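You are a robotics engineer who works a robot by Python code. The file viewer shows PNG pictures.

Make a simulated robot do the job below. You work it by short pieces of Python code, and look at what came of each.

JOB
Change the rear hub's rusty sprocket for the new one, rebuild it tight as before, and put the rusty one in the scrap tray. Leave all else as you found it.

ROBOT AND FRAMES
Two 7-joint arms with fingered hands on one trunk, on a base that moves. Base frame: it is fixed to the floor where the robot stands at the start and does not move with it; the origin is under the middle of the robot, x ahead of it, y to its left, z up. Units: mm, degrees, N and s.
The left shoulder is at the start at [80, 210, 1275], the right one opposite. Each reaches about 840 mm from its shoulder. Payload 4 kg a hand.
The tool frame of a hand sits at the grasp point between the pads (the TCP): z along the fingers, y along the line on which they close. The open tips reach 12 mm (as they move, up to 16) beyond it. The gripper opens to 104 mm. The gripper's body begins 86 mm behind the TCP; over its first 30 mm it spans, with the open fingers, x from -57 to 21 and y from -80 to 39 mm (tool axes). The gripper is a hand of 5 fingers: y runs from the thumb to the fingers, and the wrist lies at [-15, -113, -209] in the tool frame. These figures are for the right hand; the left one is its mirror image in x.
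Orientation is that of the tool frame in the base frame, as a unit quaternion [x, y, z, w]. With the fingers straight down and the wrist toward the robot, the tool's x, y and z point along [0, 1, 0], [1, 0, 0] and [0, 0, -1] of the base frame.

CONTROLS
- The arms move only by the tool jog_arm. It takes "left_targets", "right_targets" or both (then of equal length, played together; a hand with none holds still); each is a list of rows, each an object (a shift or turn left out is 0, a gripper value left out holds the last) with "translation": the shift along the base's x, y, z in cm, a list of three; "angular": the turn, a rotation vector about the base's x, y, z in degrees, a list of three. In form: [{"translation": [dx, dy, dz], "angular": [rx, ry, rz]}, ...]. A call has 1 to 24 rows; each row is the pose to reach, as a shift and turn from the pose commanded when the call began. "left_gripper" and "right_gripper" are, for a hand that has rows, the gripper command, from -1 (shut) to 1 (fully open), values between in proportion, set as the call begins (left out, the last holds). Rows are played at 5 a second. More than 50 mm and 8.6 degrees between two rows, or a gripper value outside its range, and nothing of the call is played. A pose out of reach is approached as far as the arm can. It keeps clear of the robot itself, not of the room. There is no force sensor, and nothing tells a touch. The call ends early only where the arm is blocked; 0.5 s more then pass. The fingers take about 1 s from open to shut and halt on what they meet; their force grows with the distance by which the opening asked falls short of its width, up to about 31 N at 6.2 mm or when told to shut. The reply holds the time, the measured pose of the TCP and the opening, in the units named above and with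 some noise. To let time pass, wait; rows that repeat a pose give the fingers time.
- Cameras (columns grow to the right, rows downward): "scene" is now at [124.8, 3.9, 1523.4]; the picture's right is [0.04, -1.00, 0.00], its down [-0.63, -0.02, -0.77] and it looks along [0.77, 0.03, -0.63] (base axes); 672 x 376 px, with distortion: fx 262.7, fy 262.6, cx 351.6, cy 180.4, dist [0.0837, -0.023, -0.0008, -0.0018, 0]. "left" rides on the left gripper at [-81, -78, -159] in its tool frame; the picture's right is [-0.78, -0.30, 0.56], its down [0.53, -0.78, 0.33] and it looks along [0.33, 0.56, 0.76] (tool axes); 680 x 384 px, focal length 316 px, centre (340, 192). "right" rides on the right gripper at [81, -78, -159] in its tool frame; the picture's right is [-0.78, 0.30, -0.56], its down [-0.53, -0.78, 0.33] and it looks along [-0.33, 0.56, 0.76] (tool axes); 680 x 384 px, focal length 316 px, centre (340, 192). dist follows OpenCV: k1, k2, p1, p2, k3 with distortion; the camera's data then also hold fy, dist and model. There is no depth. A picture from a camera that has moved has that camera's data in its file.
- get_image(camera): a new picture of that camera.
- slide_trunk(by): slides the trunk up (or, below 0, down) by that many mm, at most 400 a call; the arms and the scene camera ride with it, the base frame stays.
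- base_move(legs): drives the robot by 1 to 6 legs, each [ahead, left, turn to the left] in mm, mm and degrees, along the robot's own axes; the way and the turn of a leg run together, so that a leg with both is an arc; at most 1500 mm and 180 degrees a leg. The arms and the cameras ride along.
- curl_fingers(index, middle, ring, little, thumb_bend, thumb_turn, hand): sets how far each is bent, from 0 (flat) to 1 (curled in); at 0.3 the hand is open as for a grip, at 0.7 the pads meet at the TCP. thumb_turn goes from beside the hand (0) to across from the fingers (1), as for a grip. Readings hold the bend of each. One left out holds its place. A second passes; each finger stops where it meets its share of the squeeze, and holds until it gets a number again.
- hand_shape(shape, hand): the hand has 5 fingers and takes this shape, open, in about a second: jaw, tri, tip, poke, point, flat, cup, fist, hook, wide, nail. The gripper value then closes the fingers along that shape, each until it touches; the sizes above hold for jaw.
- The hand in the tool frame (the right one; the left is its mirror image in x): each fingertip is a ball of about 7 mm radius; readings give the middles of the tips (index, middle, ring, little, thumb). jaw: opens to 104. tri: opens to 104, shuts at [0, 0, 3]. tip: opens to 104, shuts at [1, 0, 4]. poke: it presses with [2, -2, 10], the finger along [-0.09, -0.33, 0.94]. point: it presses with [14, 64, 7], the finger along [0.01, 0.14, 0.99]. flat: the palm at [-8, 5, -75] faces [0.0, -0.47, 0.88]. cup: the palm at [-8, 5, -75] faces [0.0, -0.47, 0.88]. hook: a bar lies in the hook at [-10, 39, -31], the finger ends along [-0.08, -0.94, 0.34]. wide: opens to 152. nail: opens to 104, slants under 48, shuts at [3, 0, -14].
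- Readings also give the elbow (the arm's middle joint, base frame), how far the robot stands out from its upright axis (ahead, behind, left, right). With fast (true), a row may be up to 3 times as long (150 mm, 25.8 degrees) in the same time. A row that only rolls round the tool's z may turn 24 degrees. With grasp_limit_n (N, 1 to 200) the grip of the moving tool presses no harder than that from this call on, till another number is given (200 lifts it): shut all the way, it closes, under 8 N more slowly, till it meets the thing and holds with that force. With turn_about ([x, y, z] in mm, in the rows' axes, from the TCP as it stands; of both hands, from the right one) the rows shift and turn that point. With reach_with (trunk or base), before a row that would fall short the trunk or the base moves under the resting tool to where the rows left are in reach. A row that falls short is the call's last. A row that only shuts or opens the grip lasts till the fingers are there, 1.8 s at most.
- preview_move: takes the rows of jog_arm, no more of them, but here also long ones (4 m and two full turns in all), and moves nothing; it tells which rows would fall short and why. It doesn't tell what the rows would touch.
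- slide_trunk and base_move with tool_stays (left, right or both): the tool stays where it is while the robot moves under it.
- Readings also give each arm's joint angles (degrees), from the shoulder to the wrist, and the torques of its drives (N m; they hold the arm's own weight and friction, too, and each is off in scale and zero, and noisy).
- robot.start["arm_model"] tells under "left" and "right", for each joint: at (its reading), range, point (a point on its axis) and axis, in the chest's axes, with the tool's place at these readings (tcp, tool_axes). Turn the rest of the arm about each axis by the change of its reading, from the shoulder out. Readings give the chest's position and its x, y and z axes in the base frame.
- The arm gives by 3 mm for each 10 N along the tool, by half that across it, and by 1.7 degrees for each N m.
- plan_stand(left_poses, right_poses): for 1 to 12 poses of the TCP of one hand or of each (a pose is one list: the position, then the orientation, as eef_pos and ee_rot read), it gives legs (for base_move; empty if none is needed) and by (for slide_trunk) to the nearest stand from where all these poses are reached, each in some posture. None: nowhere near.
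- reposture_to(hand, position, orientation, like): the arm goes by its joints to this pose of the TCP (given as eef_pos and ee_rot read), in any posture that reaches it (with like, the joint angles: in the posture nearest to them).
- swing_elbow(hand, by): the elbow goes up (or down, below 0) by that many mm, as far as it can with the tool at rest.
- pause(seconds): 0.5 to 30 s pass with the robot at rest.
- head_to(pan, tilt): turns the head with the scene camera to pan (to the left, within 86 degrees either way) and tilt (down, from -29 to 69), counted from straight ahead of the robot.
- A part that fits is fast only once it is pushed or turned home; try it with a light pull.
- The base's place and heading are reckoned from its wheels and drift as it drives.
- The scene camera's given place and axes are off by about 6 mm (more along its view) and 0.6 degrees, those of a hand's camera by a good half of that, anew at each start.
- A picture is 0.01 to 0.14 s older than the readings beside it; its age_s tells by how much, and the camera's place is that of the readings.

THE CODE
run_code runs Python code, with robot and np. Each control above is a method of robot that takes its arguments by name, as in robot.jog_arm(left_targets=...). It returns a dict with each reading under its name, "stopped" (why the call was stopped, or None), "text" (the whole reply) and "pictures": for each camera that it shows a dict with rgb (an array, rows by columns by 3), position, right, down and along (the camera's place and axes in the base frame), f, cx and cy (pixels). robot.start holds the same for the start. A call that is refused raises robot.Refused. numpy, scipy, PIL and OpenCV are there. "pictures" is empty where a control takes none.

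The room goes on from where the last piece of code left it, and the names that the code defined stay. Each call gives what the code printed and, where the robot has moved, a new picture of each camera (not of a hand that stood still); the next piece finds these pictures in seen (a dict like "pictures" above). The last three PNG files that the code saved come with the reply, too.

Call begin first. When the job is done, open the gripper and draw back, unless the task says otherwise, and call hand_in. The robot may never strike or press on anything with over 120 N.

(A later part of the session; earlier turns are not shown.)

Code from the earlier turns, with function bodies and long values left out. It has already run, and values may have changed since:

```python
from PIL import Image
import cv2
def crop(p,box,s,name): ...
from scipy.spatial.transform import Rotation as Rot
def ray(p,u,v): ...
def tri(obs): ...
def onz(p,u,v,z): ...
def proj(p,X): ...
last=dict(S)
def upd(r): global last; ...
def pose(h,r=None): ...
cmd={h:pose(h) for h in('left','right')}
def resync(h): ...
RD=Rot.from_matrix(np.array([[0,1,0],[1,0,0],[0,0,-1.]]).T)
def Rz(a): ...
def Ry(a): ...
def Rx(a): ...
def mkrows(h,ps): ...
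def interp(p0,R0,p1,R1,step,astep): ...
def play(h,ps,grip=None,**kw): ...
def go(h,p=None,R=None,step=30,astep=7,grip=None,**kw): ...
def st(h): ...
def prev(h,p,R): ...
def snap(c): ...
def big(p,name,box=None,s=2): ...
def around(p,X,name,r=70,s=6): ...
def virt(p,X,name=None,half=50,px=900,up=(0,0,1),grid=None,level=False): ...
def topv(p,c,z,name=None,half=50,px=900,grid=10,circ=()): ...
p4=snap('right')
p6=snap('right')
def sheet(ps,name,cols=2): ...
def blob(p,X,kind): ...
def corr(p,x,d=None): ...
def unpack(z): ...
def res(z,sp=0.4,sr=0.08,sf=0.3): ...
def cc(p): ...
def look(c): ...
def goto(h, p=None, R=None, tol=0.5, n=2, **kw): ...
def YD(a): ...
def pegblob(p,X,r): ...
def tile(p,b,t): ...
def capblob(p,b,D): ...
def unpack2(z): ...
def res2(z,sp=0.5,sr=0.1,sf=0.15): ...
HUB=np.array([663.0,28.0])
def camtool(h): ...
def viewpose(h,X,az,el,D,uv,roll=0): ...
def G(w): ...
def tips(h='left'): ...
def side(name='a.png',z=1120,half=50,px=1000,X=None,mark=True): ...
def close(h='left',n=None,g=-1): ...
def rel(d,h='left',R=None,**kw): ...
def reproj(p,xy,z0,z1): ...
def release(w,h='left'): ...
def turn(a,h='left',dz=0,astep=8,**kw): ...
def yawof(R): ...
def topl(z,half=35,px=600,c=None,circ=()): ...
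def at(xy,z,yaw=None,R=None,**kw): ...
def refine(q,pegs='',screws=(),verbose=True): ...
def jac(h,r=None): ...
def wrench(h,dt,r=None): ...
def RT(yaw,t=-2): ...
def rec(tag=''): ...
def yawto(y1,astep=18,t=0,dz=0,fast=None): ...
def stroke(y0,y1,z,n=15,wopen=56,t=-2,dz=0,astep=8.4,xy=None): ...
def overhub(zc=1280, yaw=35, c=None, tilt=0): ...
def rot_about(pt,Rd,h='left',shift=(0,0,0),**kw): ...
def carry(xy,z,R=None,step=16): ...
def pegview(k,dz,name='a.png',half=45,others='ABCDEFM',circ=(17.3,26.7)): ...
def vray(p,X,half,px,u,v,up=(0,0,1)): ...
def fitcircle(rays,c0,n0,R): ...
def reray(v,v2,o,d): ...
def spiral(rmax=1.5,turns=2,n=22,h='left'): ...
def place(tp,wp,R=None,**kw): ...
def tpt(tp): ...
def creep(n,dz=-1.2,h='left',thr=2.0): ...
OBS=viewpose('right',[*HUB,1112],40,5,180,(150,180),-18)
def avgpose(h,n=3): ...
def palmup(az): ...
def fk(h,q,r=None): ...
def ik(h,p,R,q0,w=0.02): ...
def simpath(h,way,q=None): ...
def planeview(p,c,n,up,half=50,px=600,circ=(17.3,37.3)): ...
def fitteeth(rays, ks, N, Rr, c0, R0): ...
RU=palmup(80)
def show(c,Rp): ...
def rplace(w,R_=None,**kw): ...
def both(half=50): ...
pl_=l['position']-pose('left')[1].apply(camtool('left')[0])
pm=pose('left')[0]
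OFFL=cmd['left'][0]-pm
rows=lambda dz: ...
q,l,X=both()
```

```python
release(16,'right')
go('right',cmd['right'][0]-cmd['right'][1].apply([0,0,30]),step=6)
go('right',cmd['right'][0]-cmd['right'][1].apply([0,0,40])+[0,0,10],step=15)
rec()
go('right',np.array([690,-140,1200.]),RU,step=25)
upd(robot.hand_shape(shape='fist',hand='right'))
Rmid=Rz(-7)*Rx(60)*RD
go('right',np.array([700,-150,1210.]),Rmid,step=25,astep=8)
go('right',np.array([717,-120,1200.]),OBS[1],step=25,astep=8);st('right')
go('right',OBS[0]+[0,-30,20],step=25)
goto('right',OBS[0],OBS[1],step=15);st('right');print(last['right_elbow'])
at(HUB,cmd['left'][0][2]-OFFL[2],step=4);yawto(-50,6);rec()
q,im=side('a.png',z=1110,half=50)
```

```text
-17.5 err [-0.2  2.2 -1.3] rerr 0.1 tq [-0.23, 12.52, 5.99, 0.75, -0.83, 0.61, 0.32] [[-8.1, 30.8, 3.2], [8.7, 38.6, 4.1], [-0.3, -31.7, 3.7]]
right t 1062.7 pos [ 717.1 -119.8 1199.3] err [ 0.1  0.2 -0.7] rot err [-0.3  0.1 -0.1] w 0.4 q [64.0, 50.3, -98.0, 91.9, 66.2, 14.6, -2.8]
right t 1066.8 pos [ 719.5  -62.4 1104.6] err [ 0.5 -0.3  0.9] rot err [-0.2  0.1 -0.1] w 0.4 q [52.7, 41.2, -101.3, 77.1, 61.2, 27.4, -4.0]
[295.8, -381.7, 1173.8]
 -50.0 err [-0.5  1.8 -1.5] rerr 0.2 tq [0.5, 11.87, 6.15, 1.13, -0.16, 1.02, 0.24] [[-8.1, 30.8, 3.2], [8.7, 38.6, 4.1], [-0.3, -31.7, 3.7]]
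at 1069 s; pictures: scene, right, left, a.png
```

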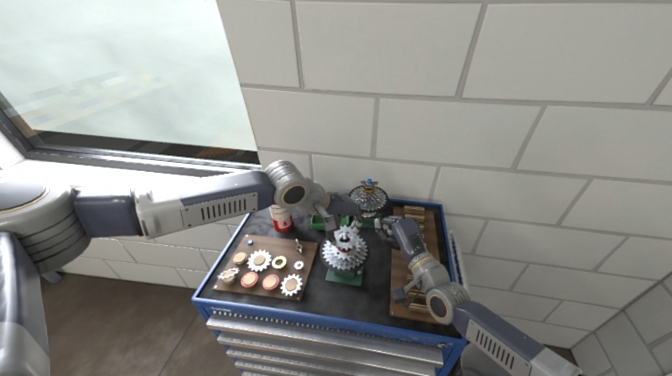

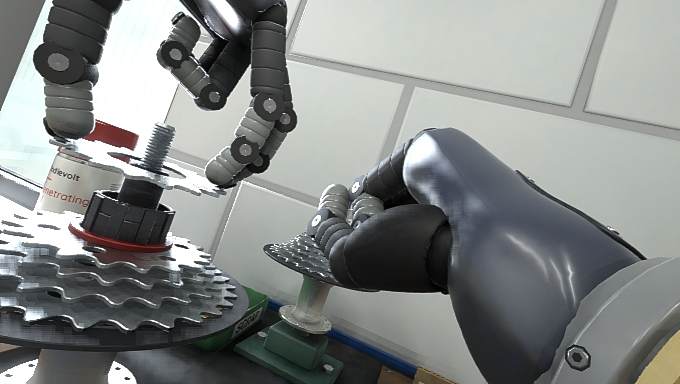

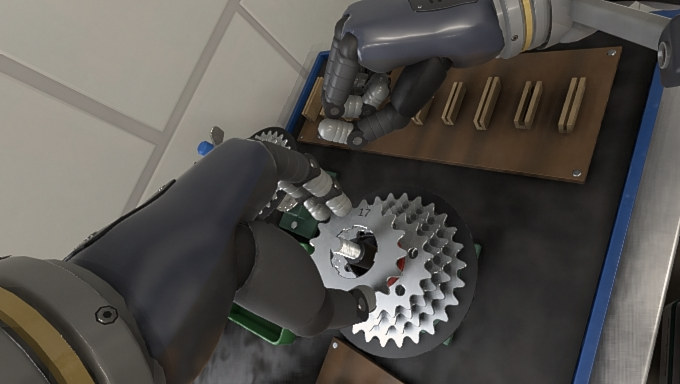

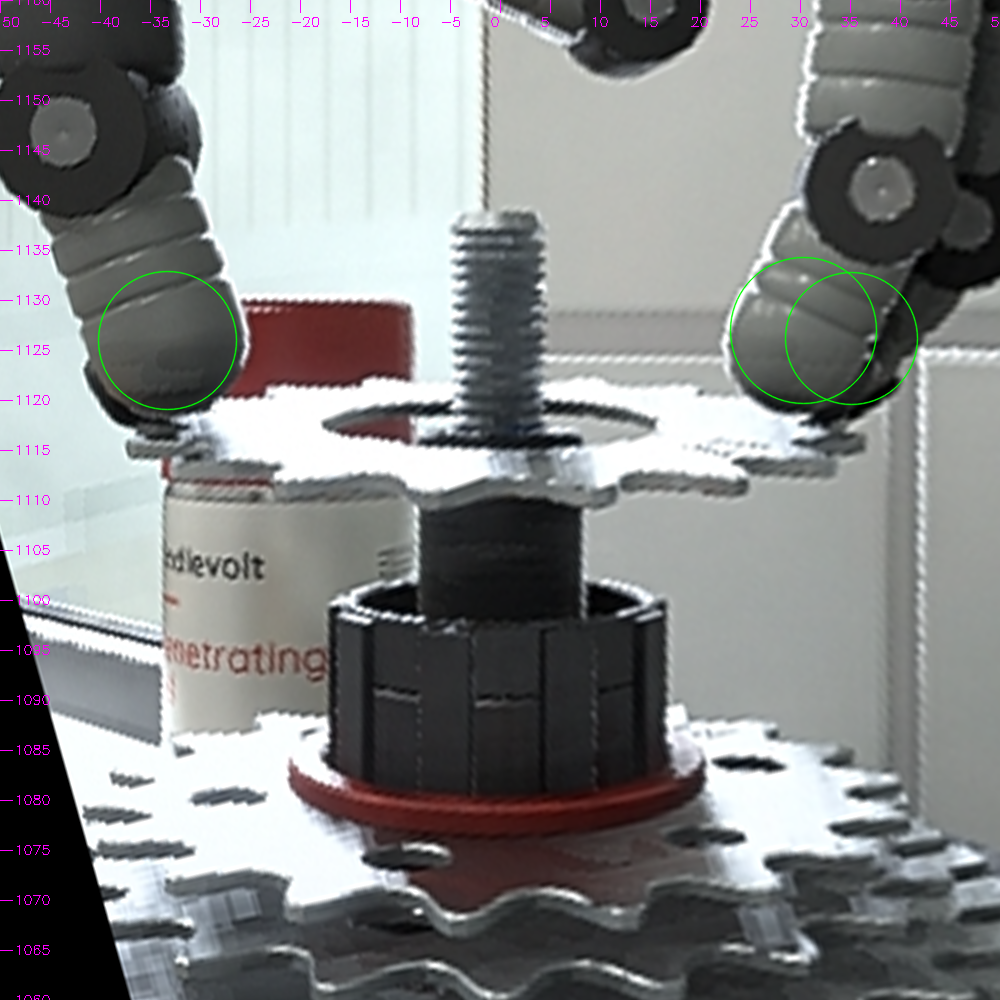

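```python
yawto(34.7,6)
at(HUB,1118,step=3);rec()
l=look('left');zt=pose('left')[0][2]-11.3
a=topv(l,HUB,zt,half=45,px=900,circ=(17.1,36.0));b=topv(l,HUB,1099.7,half=45,px=900,circ=(17.0,))
Image.fromarray(np.hstack([a,b])).save('b.png');print(zt)
q,im=side('a.png',z=1105,half=50)
```

```text
34.7 err [-0.8  0.1 -1.9] rerr 0.3 tq [0.33, 13.43, 4.46, 0.23, -1.05, -0.19, 0.26] [[-8.1, 30.8, 3.2], [8.7, 38.6, 4.1], [-0.3, -31.7, 3.7]]
1104.8
at 1074 s; pictures: scene, left, b.png, a.png
```

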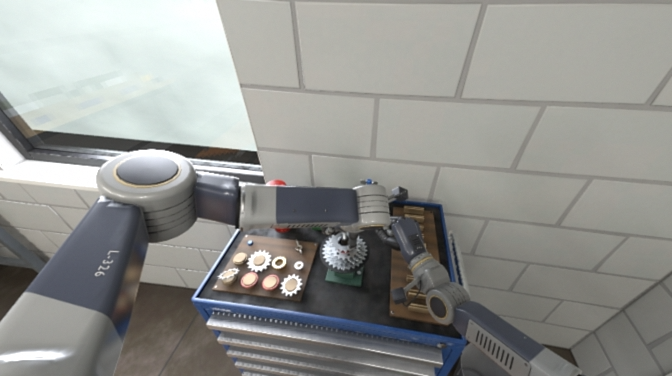

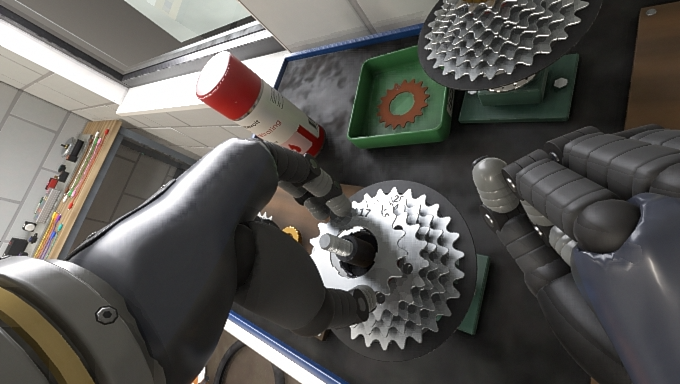

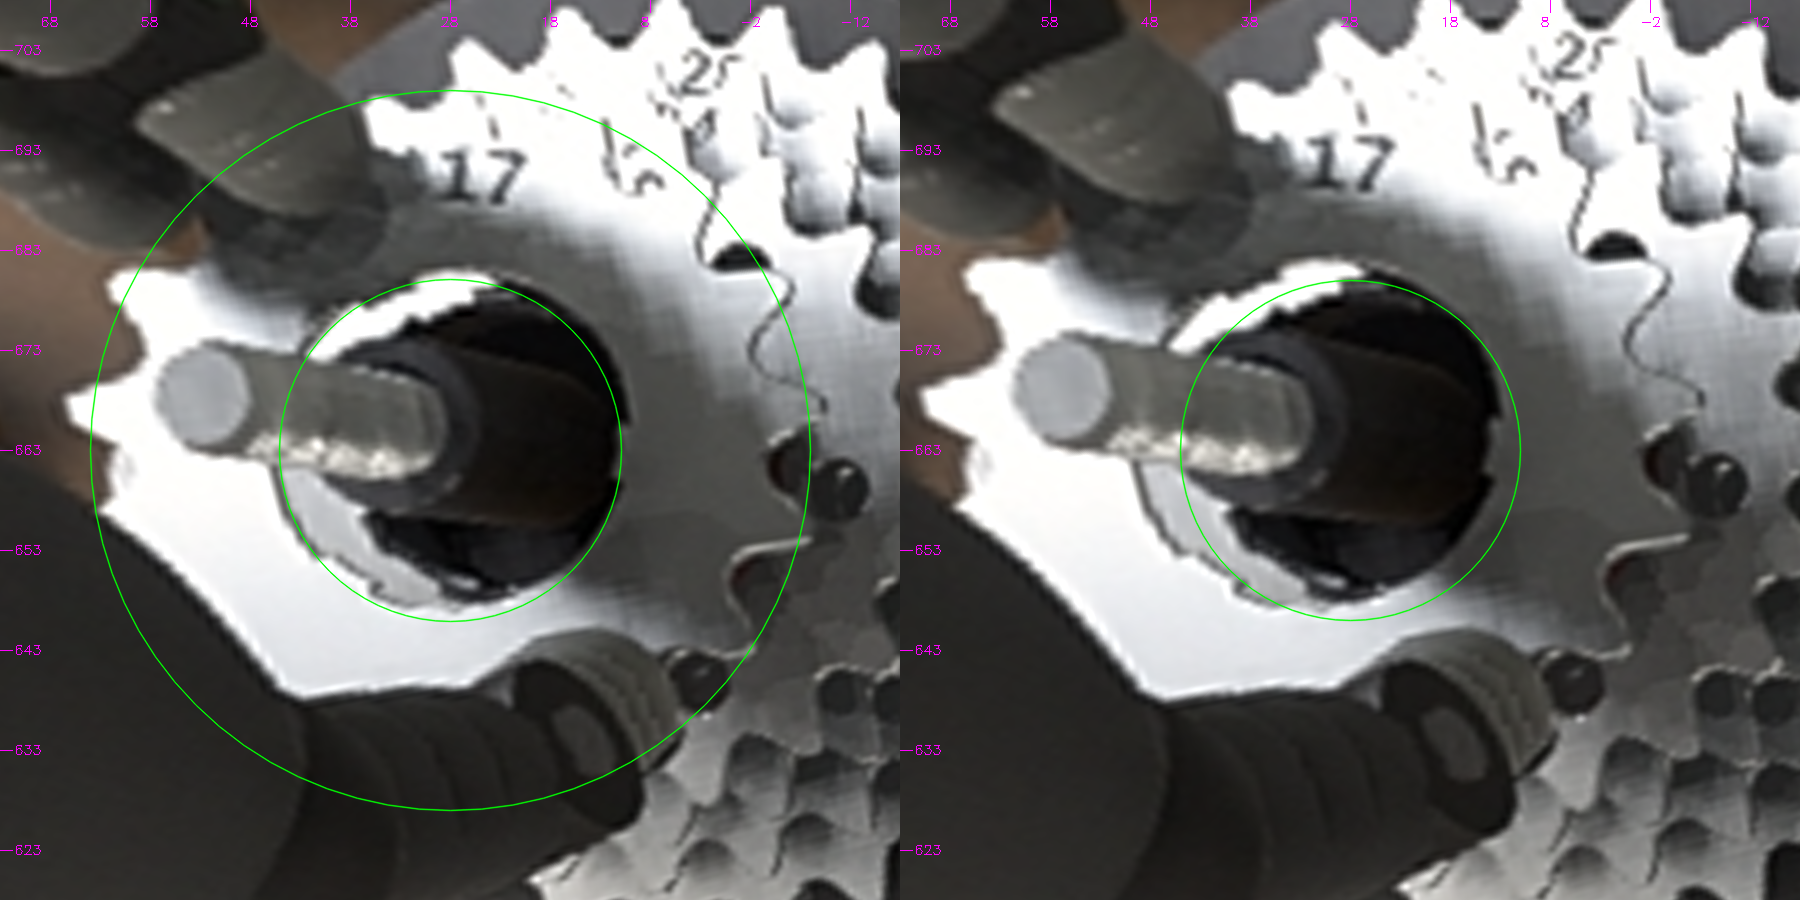

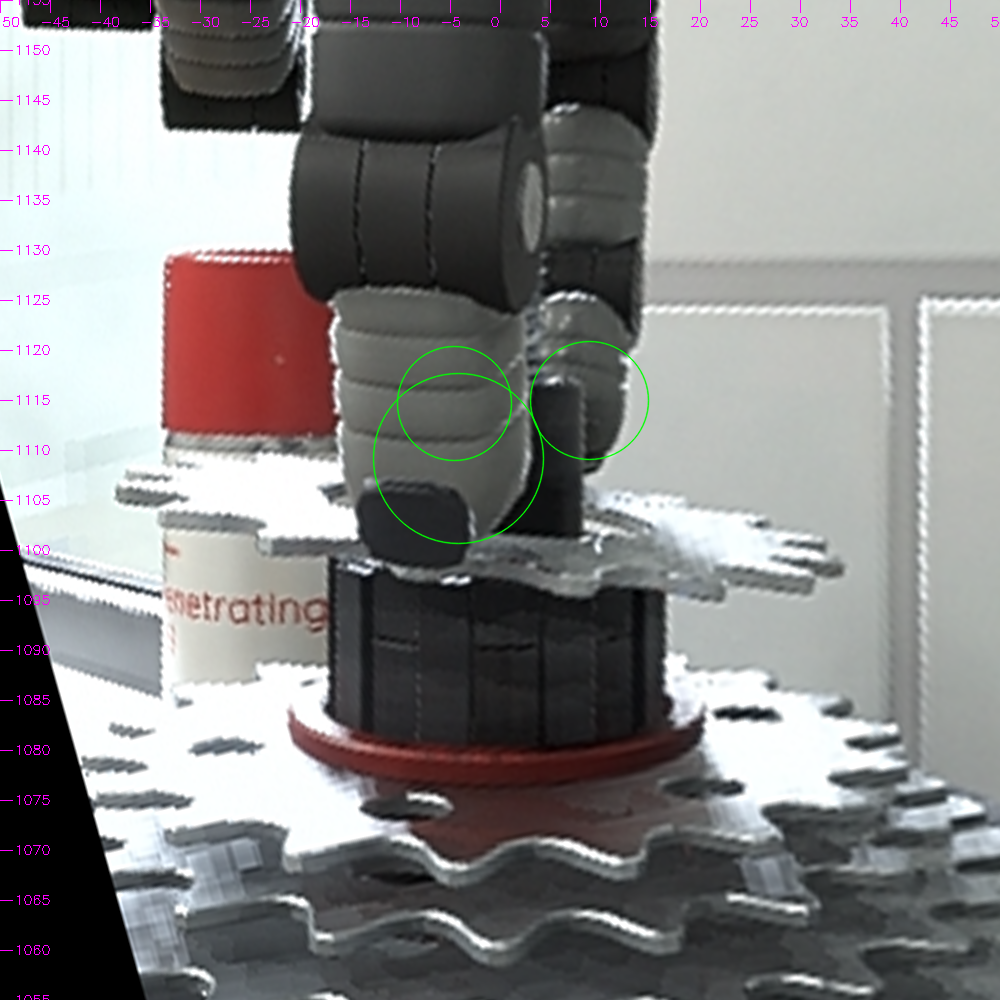

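```python
def lray(q,X,half,px,u,v):
    o=np.array(q['position'],float);X=np.array(X,float);a=X-o;a[2]=0;a/=np.linalg.norm(a);r=np.cross(a,[0,0,1])
    P=X+(u-px/2)*2*half/px*r-np.array([0,0,1])*(v-px/2)*2*half/px;return o,(P-o)/np.linalg.norm(P-o)
def tray(l,c,z,half,px,u,v):
    s=2*half/px;P=np.array([c[0]-(v-px/2)*s,c[1]-(u-px/2)*s,z]);o=np.array(l['position'],float);return o,(P-o)/np.linalg.norm(P-o)
print(q['position'])
ps_=[(117,487),(162,513),(262,538),(410,565),(580,582),(718,587),(812,578),(843,563),(820,543),(765,518)]
rs=[lray(q,[*HUB,1105],50,1000,u,v) for u,v in ps_];ks=list(range(7,17))
c,Rp=fitteeth(rs,ks,17,36.6,np.array([*HUB,1103.]),Rz(0));show(c,Rp)
pt_=[(112,280),(66,402),(103,512),(745,652),(812,540),(826,408),(793,285),(716,190)]
rt=[tray(l,HUB,zt,45,900,u,v) for u,v in pt_];kt=[3,4,5,11,12,13,14,15]
c2,Rp2=fitteeth(rt,kt,17,36.3,np.array([*HUB,1103.]),Rz(0));show(c2,Rp2)
c3,Rp3=fitteeth(rt+rs,kt+ks,17,36.5,np.array([*HUB,1103.]),Rz(0));show(c3,Rp3);print(pose('left')[0])
```

```text
[ 529.84  -85.94 1127.6 ]
rms 0.21
c [ 664.2   31.8 1103.5] tilt 6.4 downhill az -51 tooth0 az 1.2
rms 0.98
c [ 665.    30.9 1098.8] tilt 6.8 downhill az -84 tooth0 az -0.3
rms 1.45
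c [ 664.    30.1 1102.9] tilt 5.8 downhill az -40 tooth0 az -0.2
[ 662.2   28.1 1116.1]
at 1074 s; pictures: none, as the robot has not moved
```

```python
cc0=np.array([663.7,30.0,1103.4])
Rd=Rz(-1.2)*Rot.align_vectors([[0,0,1]],[Rp.apply([0,0,1])])[0]
rel([0,0,1.5])
rot_about(cc0+[0,0,1.5],Rd,shift=(-0.7,-2.0,0),astep=2.5);rec()
def two(zt,zs=1103,half=30,circ=(17.1,)):
    l=look('left');q,im=side(None,z=zs,half=42,px=1008,mark=False)
    a=topv(l,HUB,zt,half=half,px=900,circ=circ)
    im=im[54:954]
    Image.fromarray(np.hstack([a,im])).save('a.png');return l,q
l,q=two(1104.9)
```

```text
33.5 err [-1.6  3.  -2.1] rerr 0.2 tq [0.39, 12.69, 5.3, 0.88, -1.12, -0.14, 0.33] [[-8.1, 30.8, 3.2], [8.7, 38.6, 4.1], [-0.3, -31.7, 3.7]]
at 1076 s; pictures: scene, left, a.png
```

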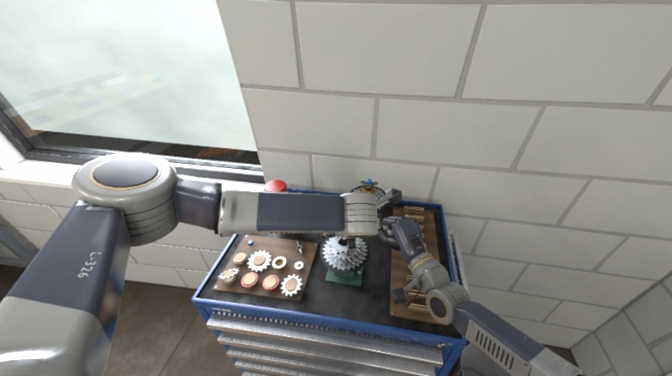

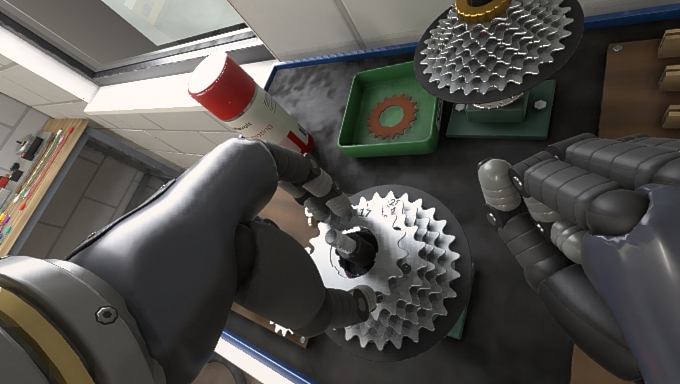

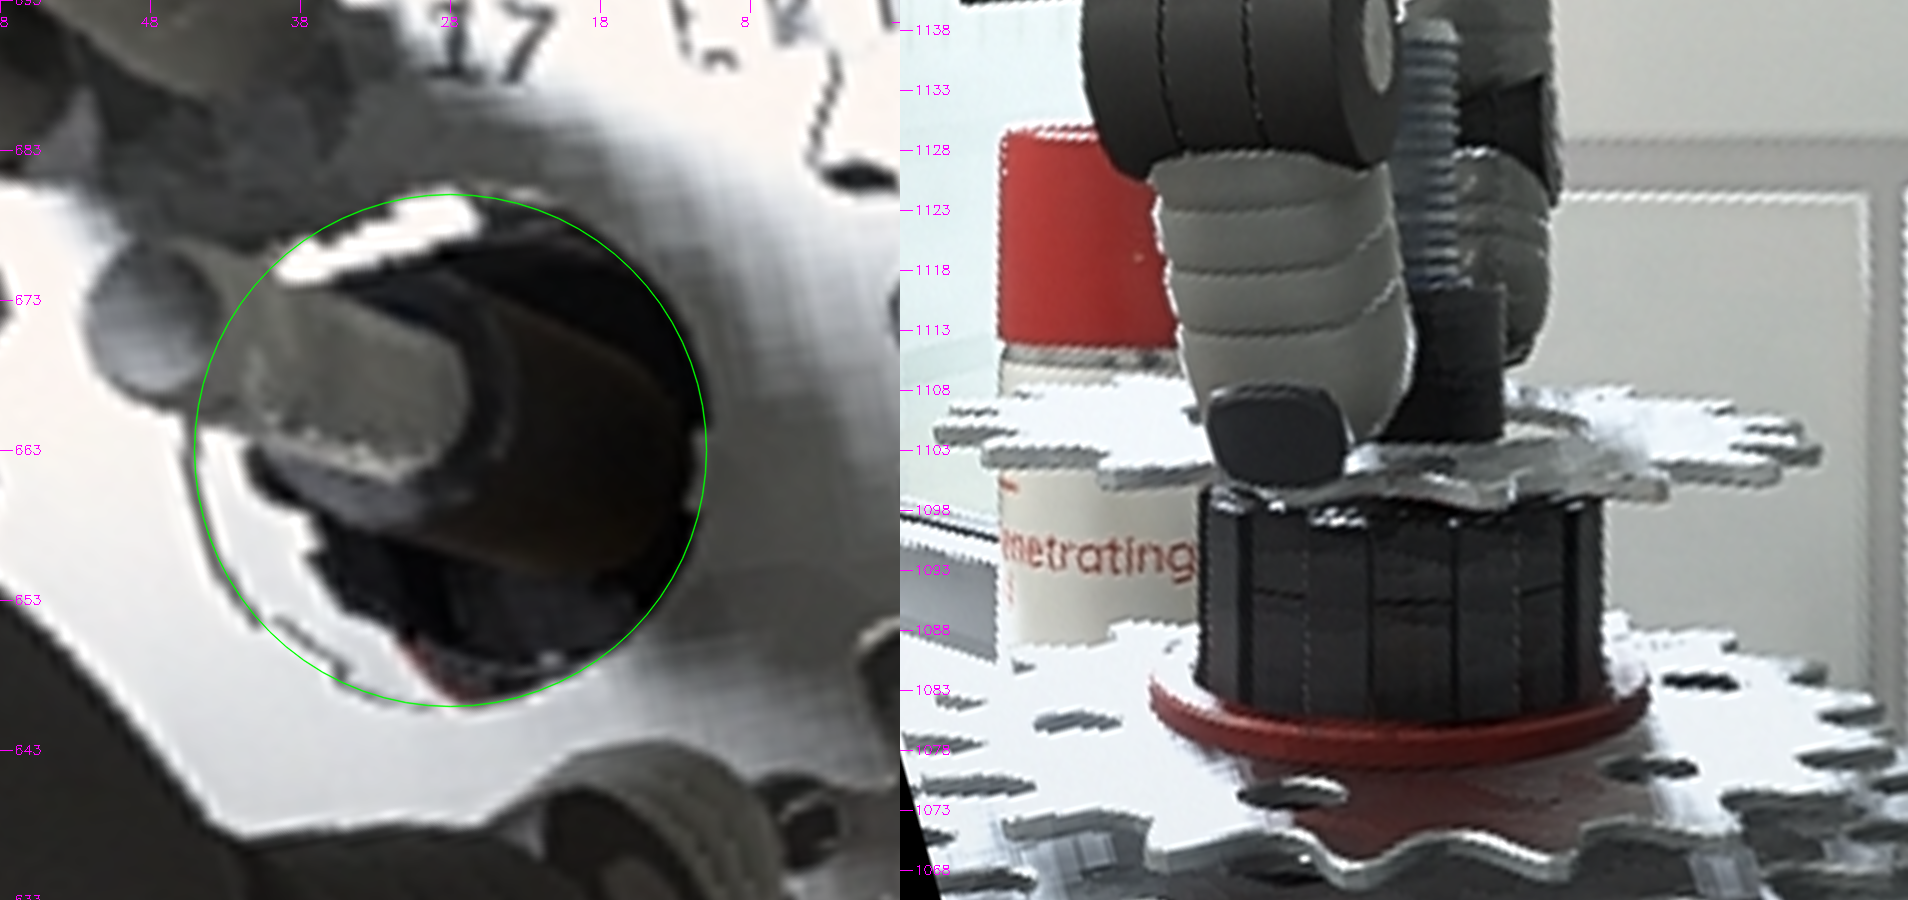

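```python
def two(zt,zs=1103,half=27,circ=(17.2,),hubc=True):
    l=look('left');q,im=side(None,z=zs,half=42,px=1008,mark=False)
    a=topv(l,HUB,zt,half=half,px=900,circ=circ);a=(255*(a/255.)**0.6).astype(np.uint8).copy()
    o=l['position'];s=450/half
    if hubc:
        for r_,z_,col in ((4.65,1138.5,(255,0,0)),(8.3,1116.5,(255,255,0)),(17,1099.7,(0,200,255))):
            k=(o[2]-zt)/(o[2]-z_);c_=o[:2]+(np.array(HUB)-o[:2])*k-HUB
            cv2.circle(a,(int(450-c_[1]*s),int(450-c_[0]*s)),int(r_*k*s),col,1,cv2.LINE_AA)
    Image.fromarray(np.hstack([a,im[54:954]])).save('a.png');return l,q
RT40=np.array([np.cos(np.radians(-50)),np.sin(np.radians(-50)),0]);AW40=np.array([np.cos(np.radians(40)),np.sin(np.radians(40)),0])
rel(RT40*1.8+[0,0,-2.0],step=1.5);rec()
l,q=two(1103)
```

```text
33.5 err [-0.   2.2 -2.3] rerr 0.2 tq [0.34, 12.74, 4.92, 0.4, -1.08, -0.29, 0.28] [[-8.1, 30.8, 3.2], [8.7, 38.6, 4.1], [-0.3, -31.7, 3.7]]
at 1077 s; pictures: scene, a.png
```

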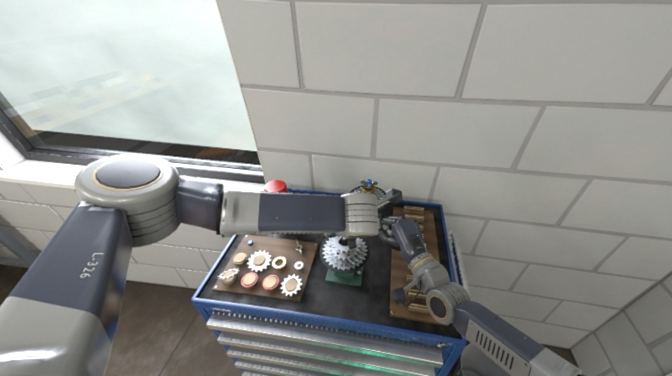

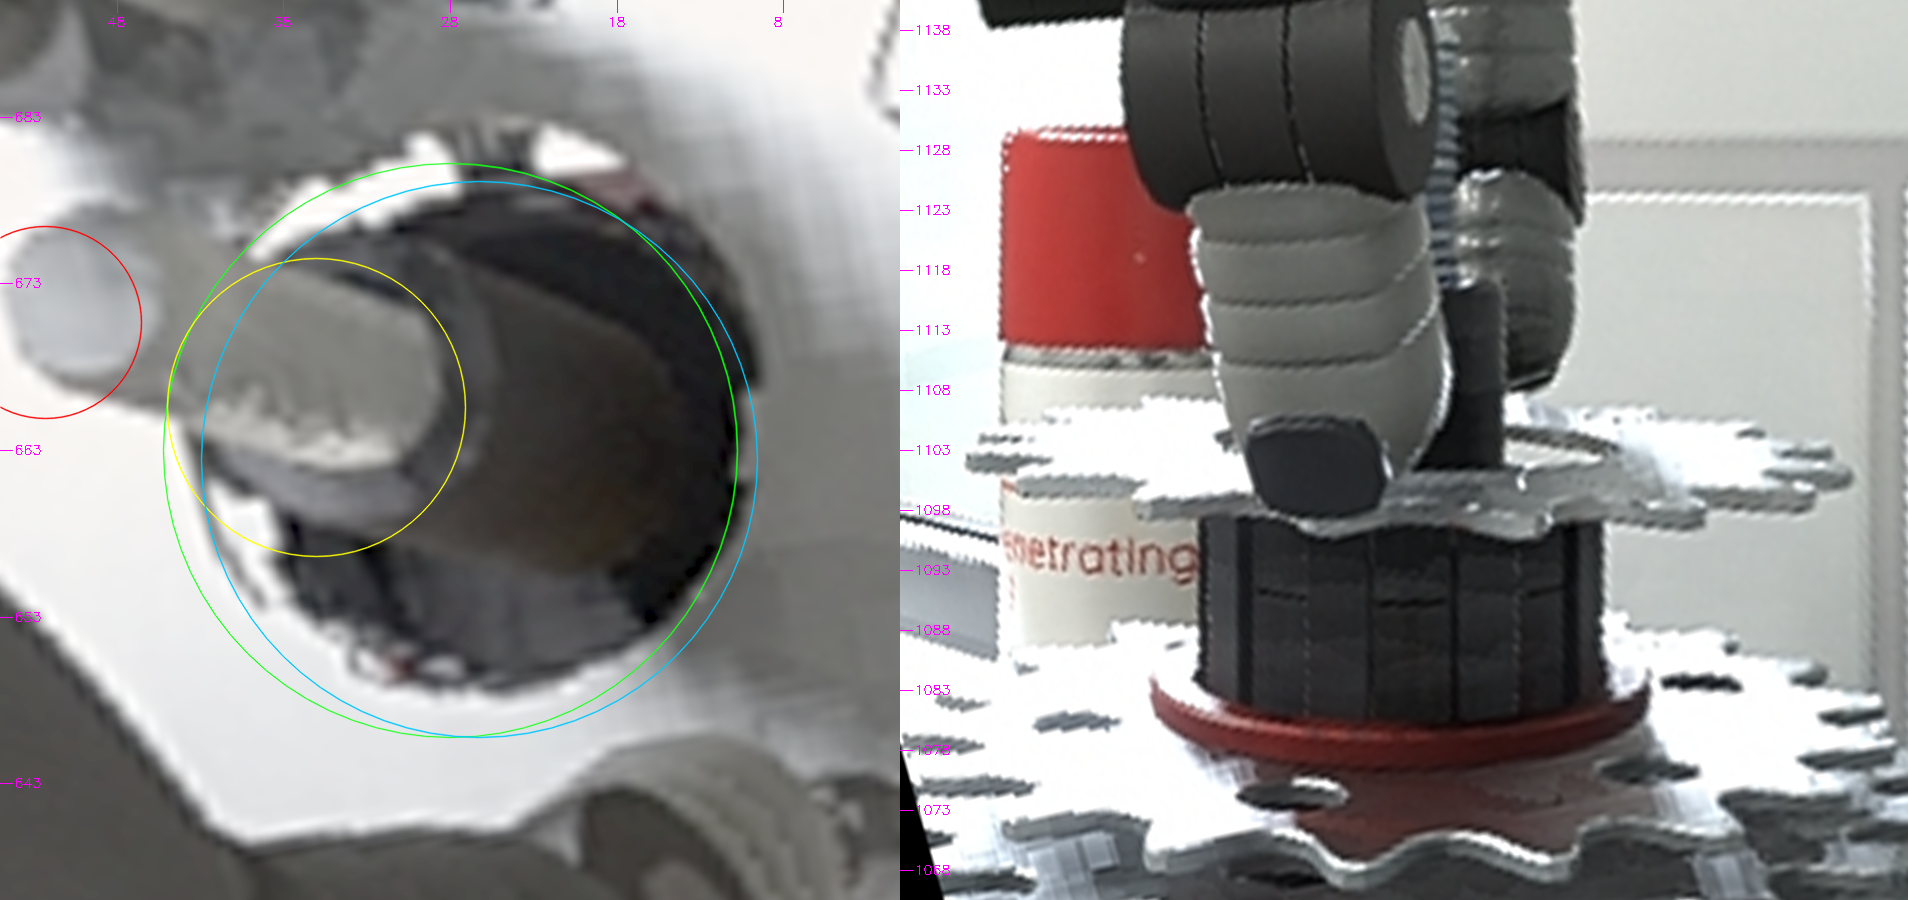

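```python
rel([-0.9,-0.1,0]);rec()
for i in range(4):
    rel([0,0,-1.0]);rec()
l,q=two(1100)
```

```text
33.5 err [-0.1  2.2 -2.3] rerr 0.1 tq [0.44, 12.57, 4.59, 0.96, -1.12, -0.15, 0.3] [[-8.1, 30.8, 3.2], [8.7, 38.6, 4.1], [-0.3, -31.7, 3.7]]
 33.5 err [-0.1  2.3 -1.4] rerr 0.2 tq [0.55, 12.87, 4.84, 0.69, -1.01, -0.21, 0.23] [[-8.1, 30.8, 3.2], [8.7, 38.6, 4.1], [-0.3, -31.7, 3.7]]
 33.5 err [-1.   1.7 -2.5] rerr 0.2 tq [0.58, 13.23, 4.74, 0.84, -1.0, -0.13, 0.24] [[-8.1, 30.8, 3.2], [8.7, 38.6, 4.1], [-0.3, -31.7, 3.7]]
 33.5 err [-0.3  2.4 -1. ] rerr 0.3 tq [0.85, 12.91, 4.74, 0.34, -1.1, -0.22, 0.26] [[-8.1, 30.8, 3.2], [8.7, 38.6, 4.1], [-0.3, -31.7, 3.7]]
 33.5 err [ 0.5  2.6 -1. ] rerr 0.3 tq [0.07, 12.68, 4.75, 0.42, -1.09, -0.17, 0.25] [[-8.1, 30.8, 3.2], [8.7, 38.6, 4.1], [-0.3, -31.7, 3.7]]
at 1079 s; pictures: scene, left, a.png
```

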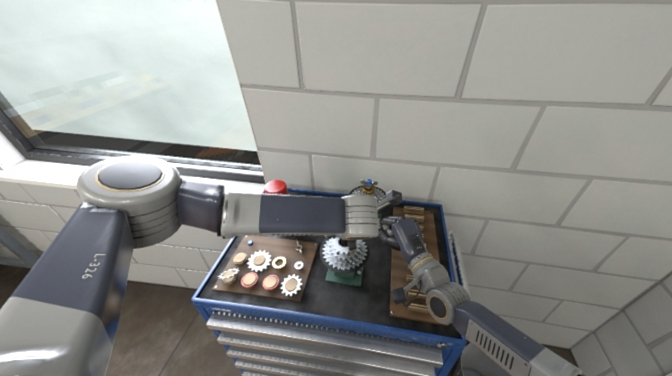

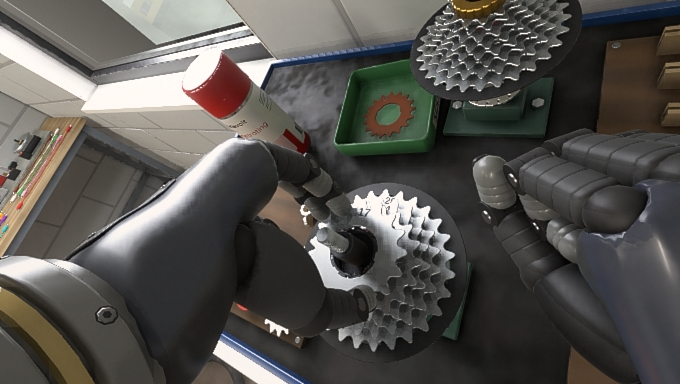

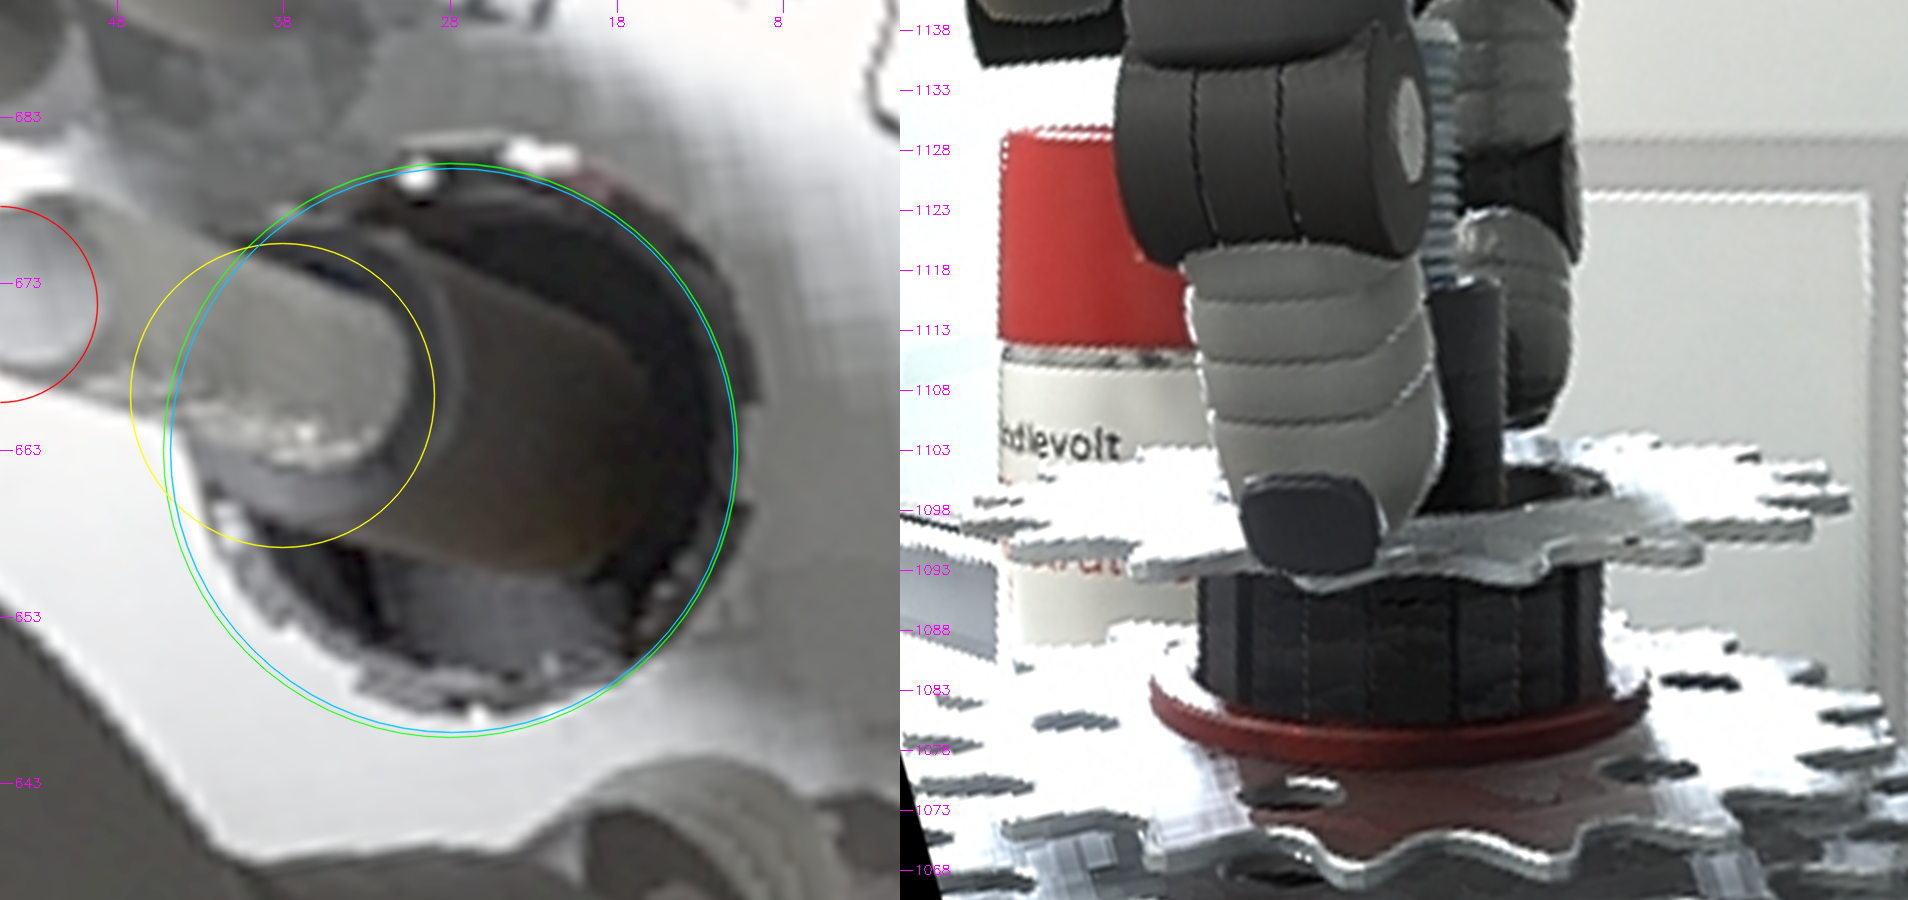

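```python
for i in range(3):
    rel([0,0,-1.2]);rec()
l,q=two(1096)
```

```text
33.5 err [-1.6  0.9 -1. ] rerr 0.1 tq [1.05, 13.14, 4.11, -0.87, -1.63, -0.43, 0.28] [[-8.1, 30.8, 3.2], [9.0, 30.2, 3.3], [0.9, -28.9, 3.0]]
 33.5 err [-1.6  0.7 -0.2] rerr 0.1 tq [1.42, 12.34, 3.83, -0.07, -1.55, -0.51, 0.31] [[-8.1, 30.8, 3.2], [8.9, 29.6, 2.7], [0.9, -28.9, 3.0]]
 33.5 err [-1.8 -0.  -0.8] rerr 0.1 tq [1.83, 13.29, 3.93, -0.71, -1.74, -0.4, 0.31] [[-8.1, 30.8, 3.2], [8.9, 29.6, 2.7], [1.3, -28.6, 2.6]]
at 1081 s; pictures: scene, left, a.png
```

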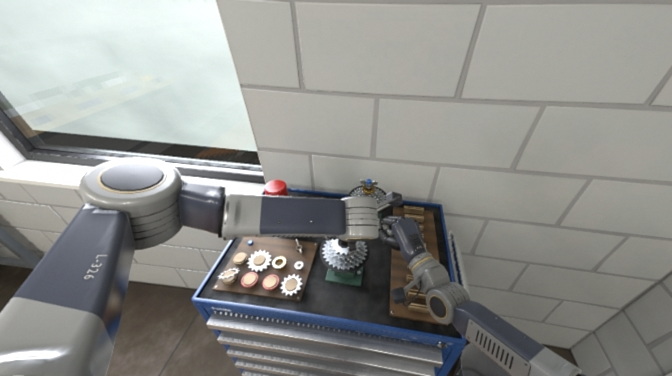

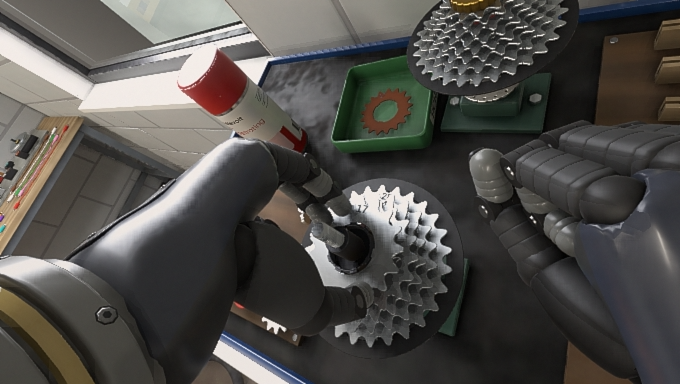

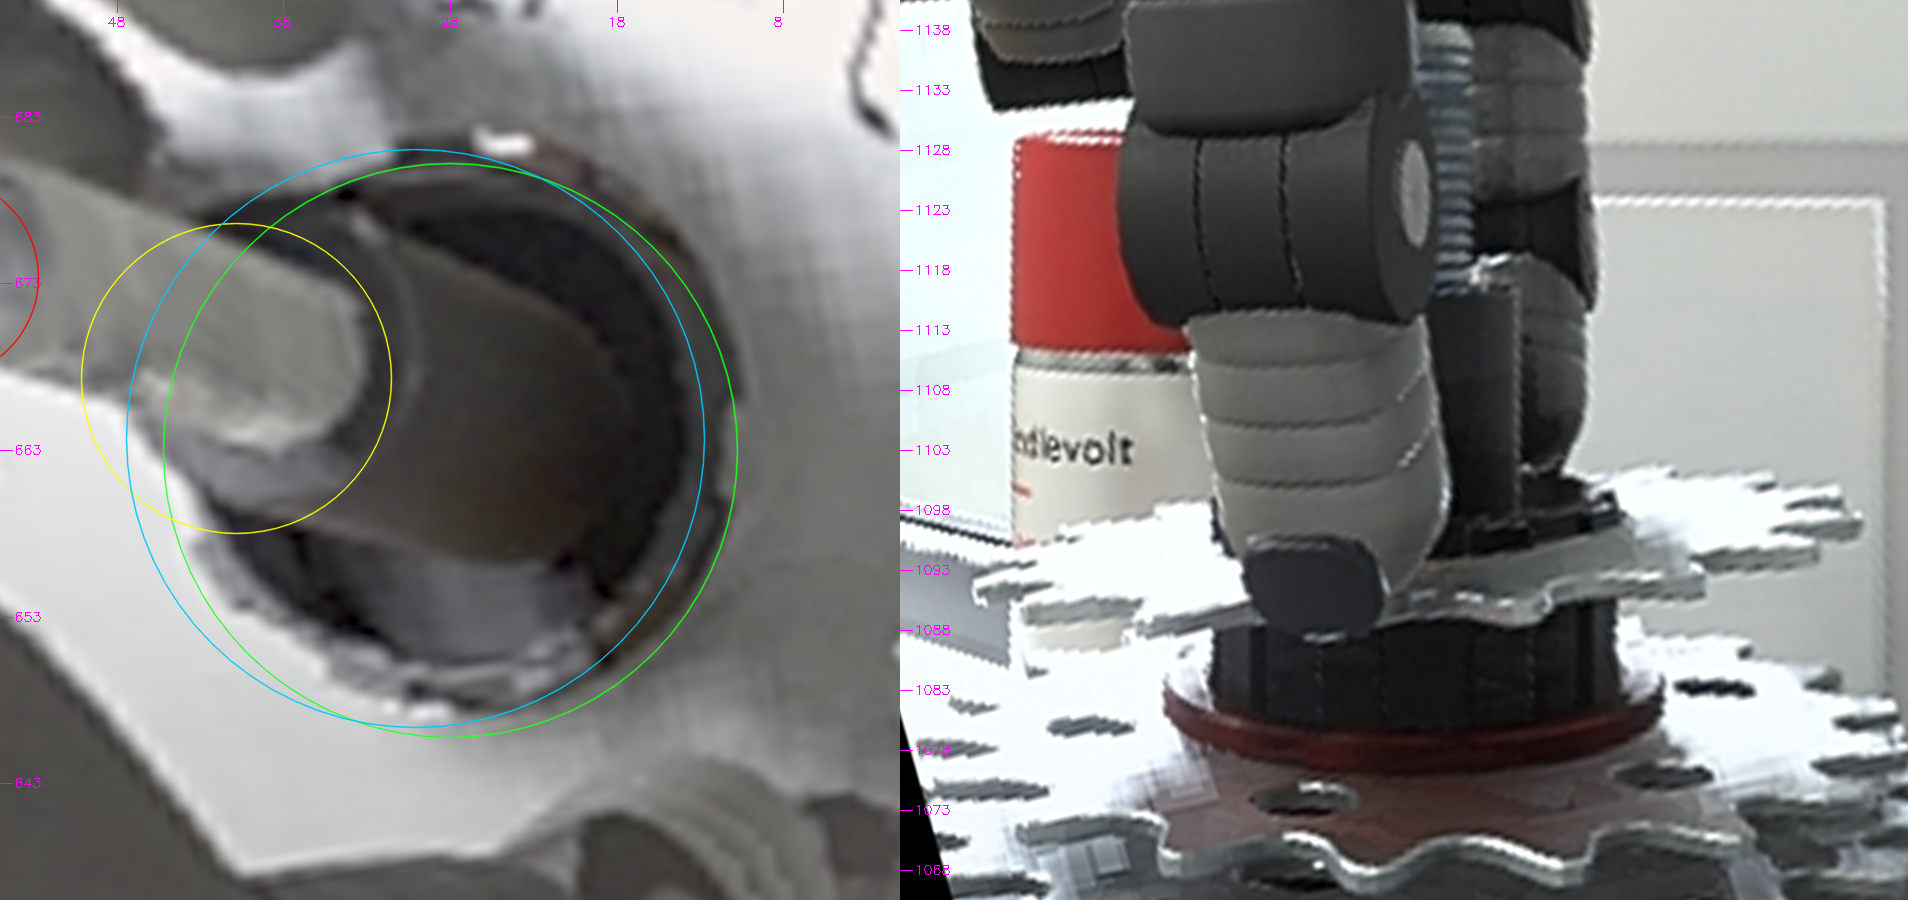

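```python
play('left',[cmd['left']],-1,grasp_limit_n=4)
rot_about(np.array([*HUB,1095.]),YD(33.5)*cmd['left'][1].inv(),shift=(-0.5,-1.0,-2.0),astep=2);rec()
for i in range(3):
    rel([0,0,-1.7]);rec()
l,q=two(1088,zs=1100)
```

```text
33.5 err [-1.   3.2 -0.7] rerr 0.2 tq [-0.52, 12.79, 4.22, 0.89, -0.63, -0.04, 0.27] [[-8.4, 22.7, 3.7], [8.9, 21.6, 4.1], [-0.7, -20.5, 3.4]]
 33.5 err [-0.6  3.4  0.6] rerr 0.3 tq [-0.67, 9.99, 3.65, 1.17, -0.13, 0.32, 0.13] [[-9.3, 20.2, 4.0], [8.8, 20.3, 4.3], [-0.7, -20.5, 3.4]]
 33.5 err [0.3 3.1 2.6] rerr 0.3 tq [-0.7, 9.36, 2.97, 1.43, 0.05, 0.35, 0.21] [[-9.3, 20.2, 4.0], [8.8, 20.3, 4.3], [-0.7, -20.5, 3.4]]
 33.5 err [0.5 3.1 3.8] rerr 0.3 tq [-0.83, 8.08, 2.41, 1.38, 0.23, 0.66, 0.17] [[-9.3, 20.2, 4.0], [8.8, 20.3, 4.3], [-0.7, -20.5, 3.4]]
at 1085 s; pictures: scene, left, a.png
```

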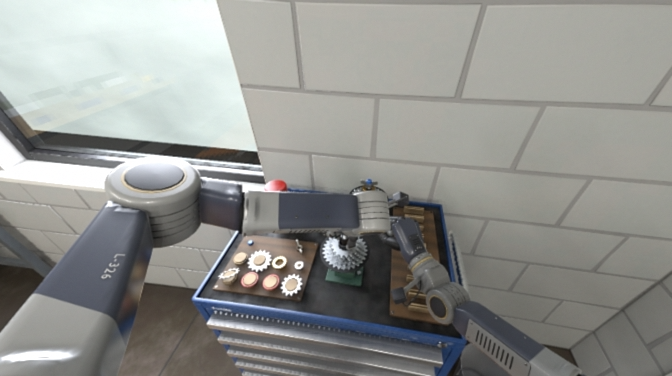

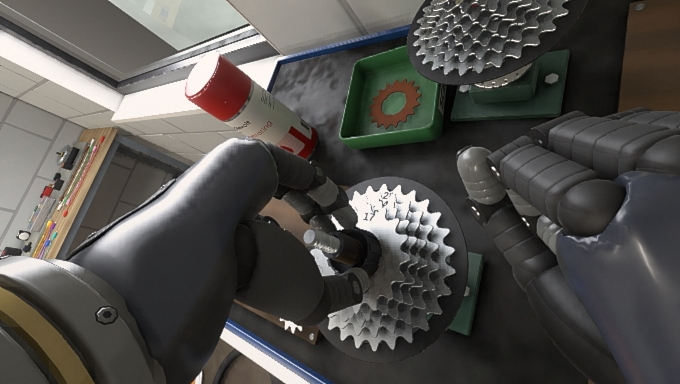

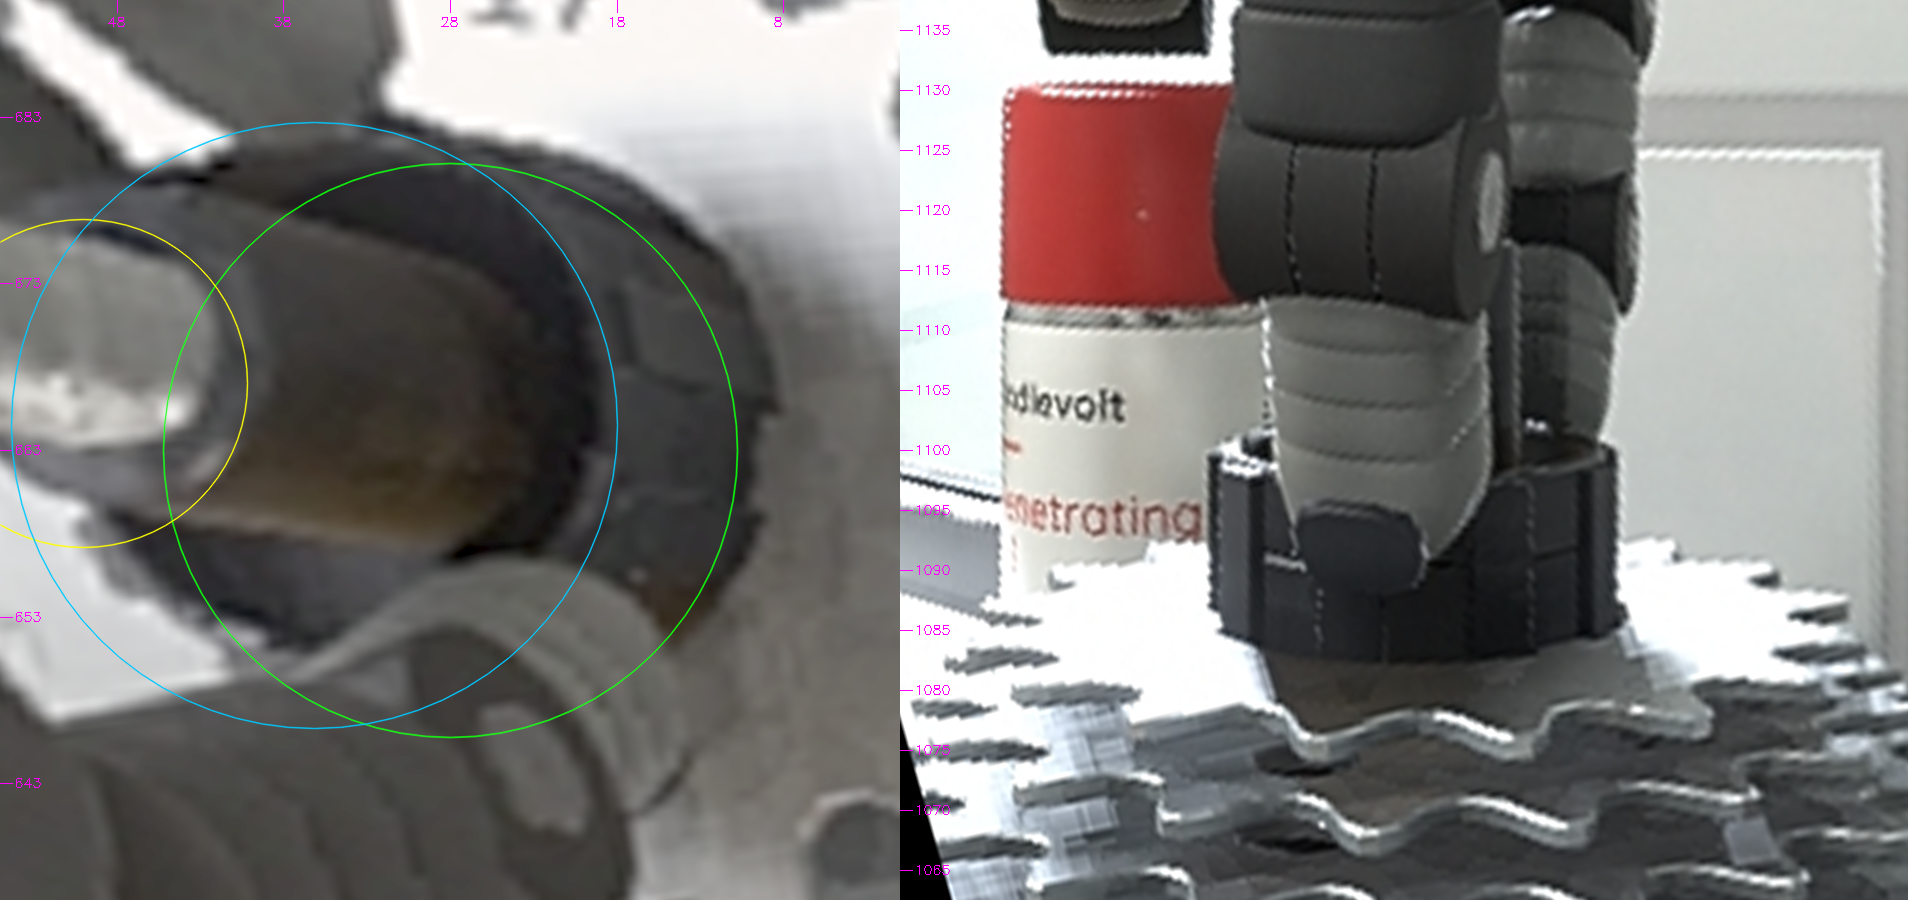

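```python
rel([0,0,5],step=3);release(60);rel([0,0,45],step=12);yawto(-50,8);rec()
l=look('left');q,im=side(None,z=1095,half=45,px=900,mark=False)
a=topv(l,HUB,1085.3,half=45,px=900,circ=(17.2,36.3))
Image.fromarray(np.hstack([a,im])).save('a.png');S17=q
Image.fromarray(np.hstack([virt(p4,[*HUB,1095],half=45,px=900,grid=5,level=True),virt(p6,[*HUB,1095],half=45,px=900,grid=5,level=True)])).save('b.png')
```

```text
-50.0 err [ 0.4  2.7 -0.9] rerr 0.1 tq [0.33, 12.78, 6.1, 1.25, -0.32, 0.81, 0.28] [[-9.1, 36.6, 3.9], [9.1, 36.8, 4.5], [0.4, -37.9, 2.5]]
at 1091 s; pictures: scene, left, a.png, b.png
```

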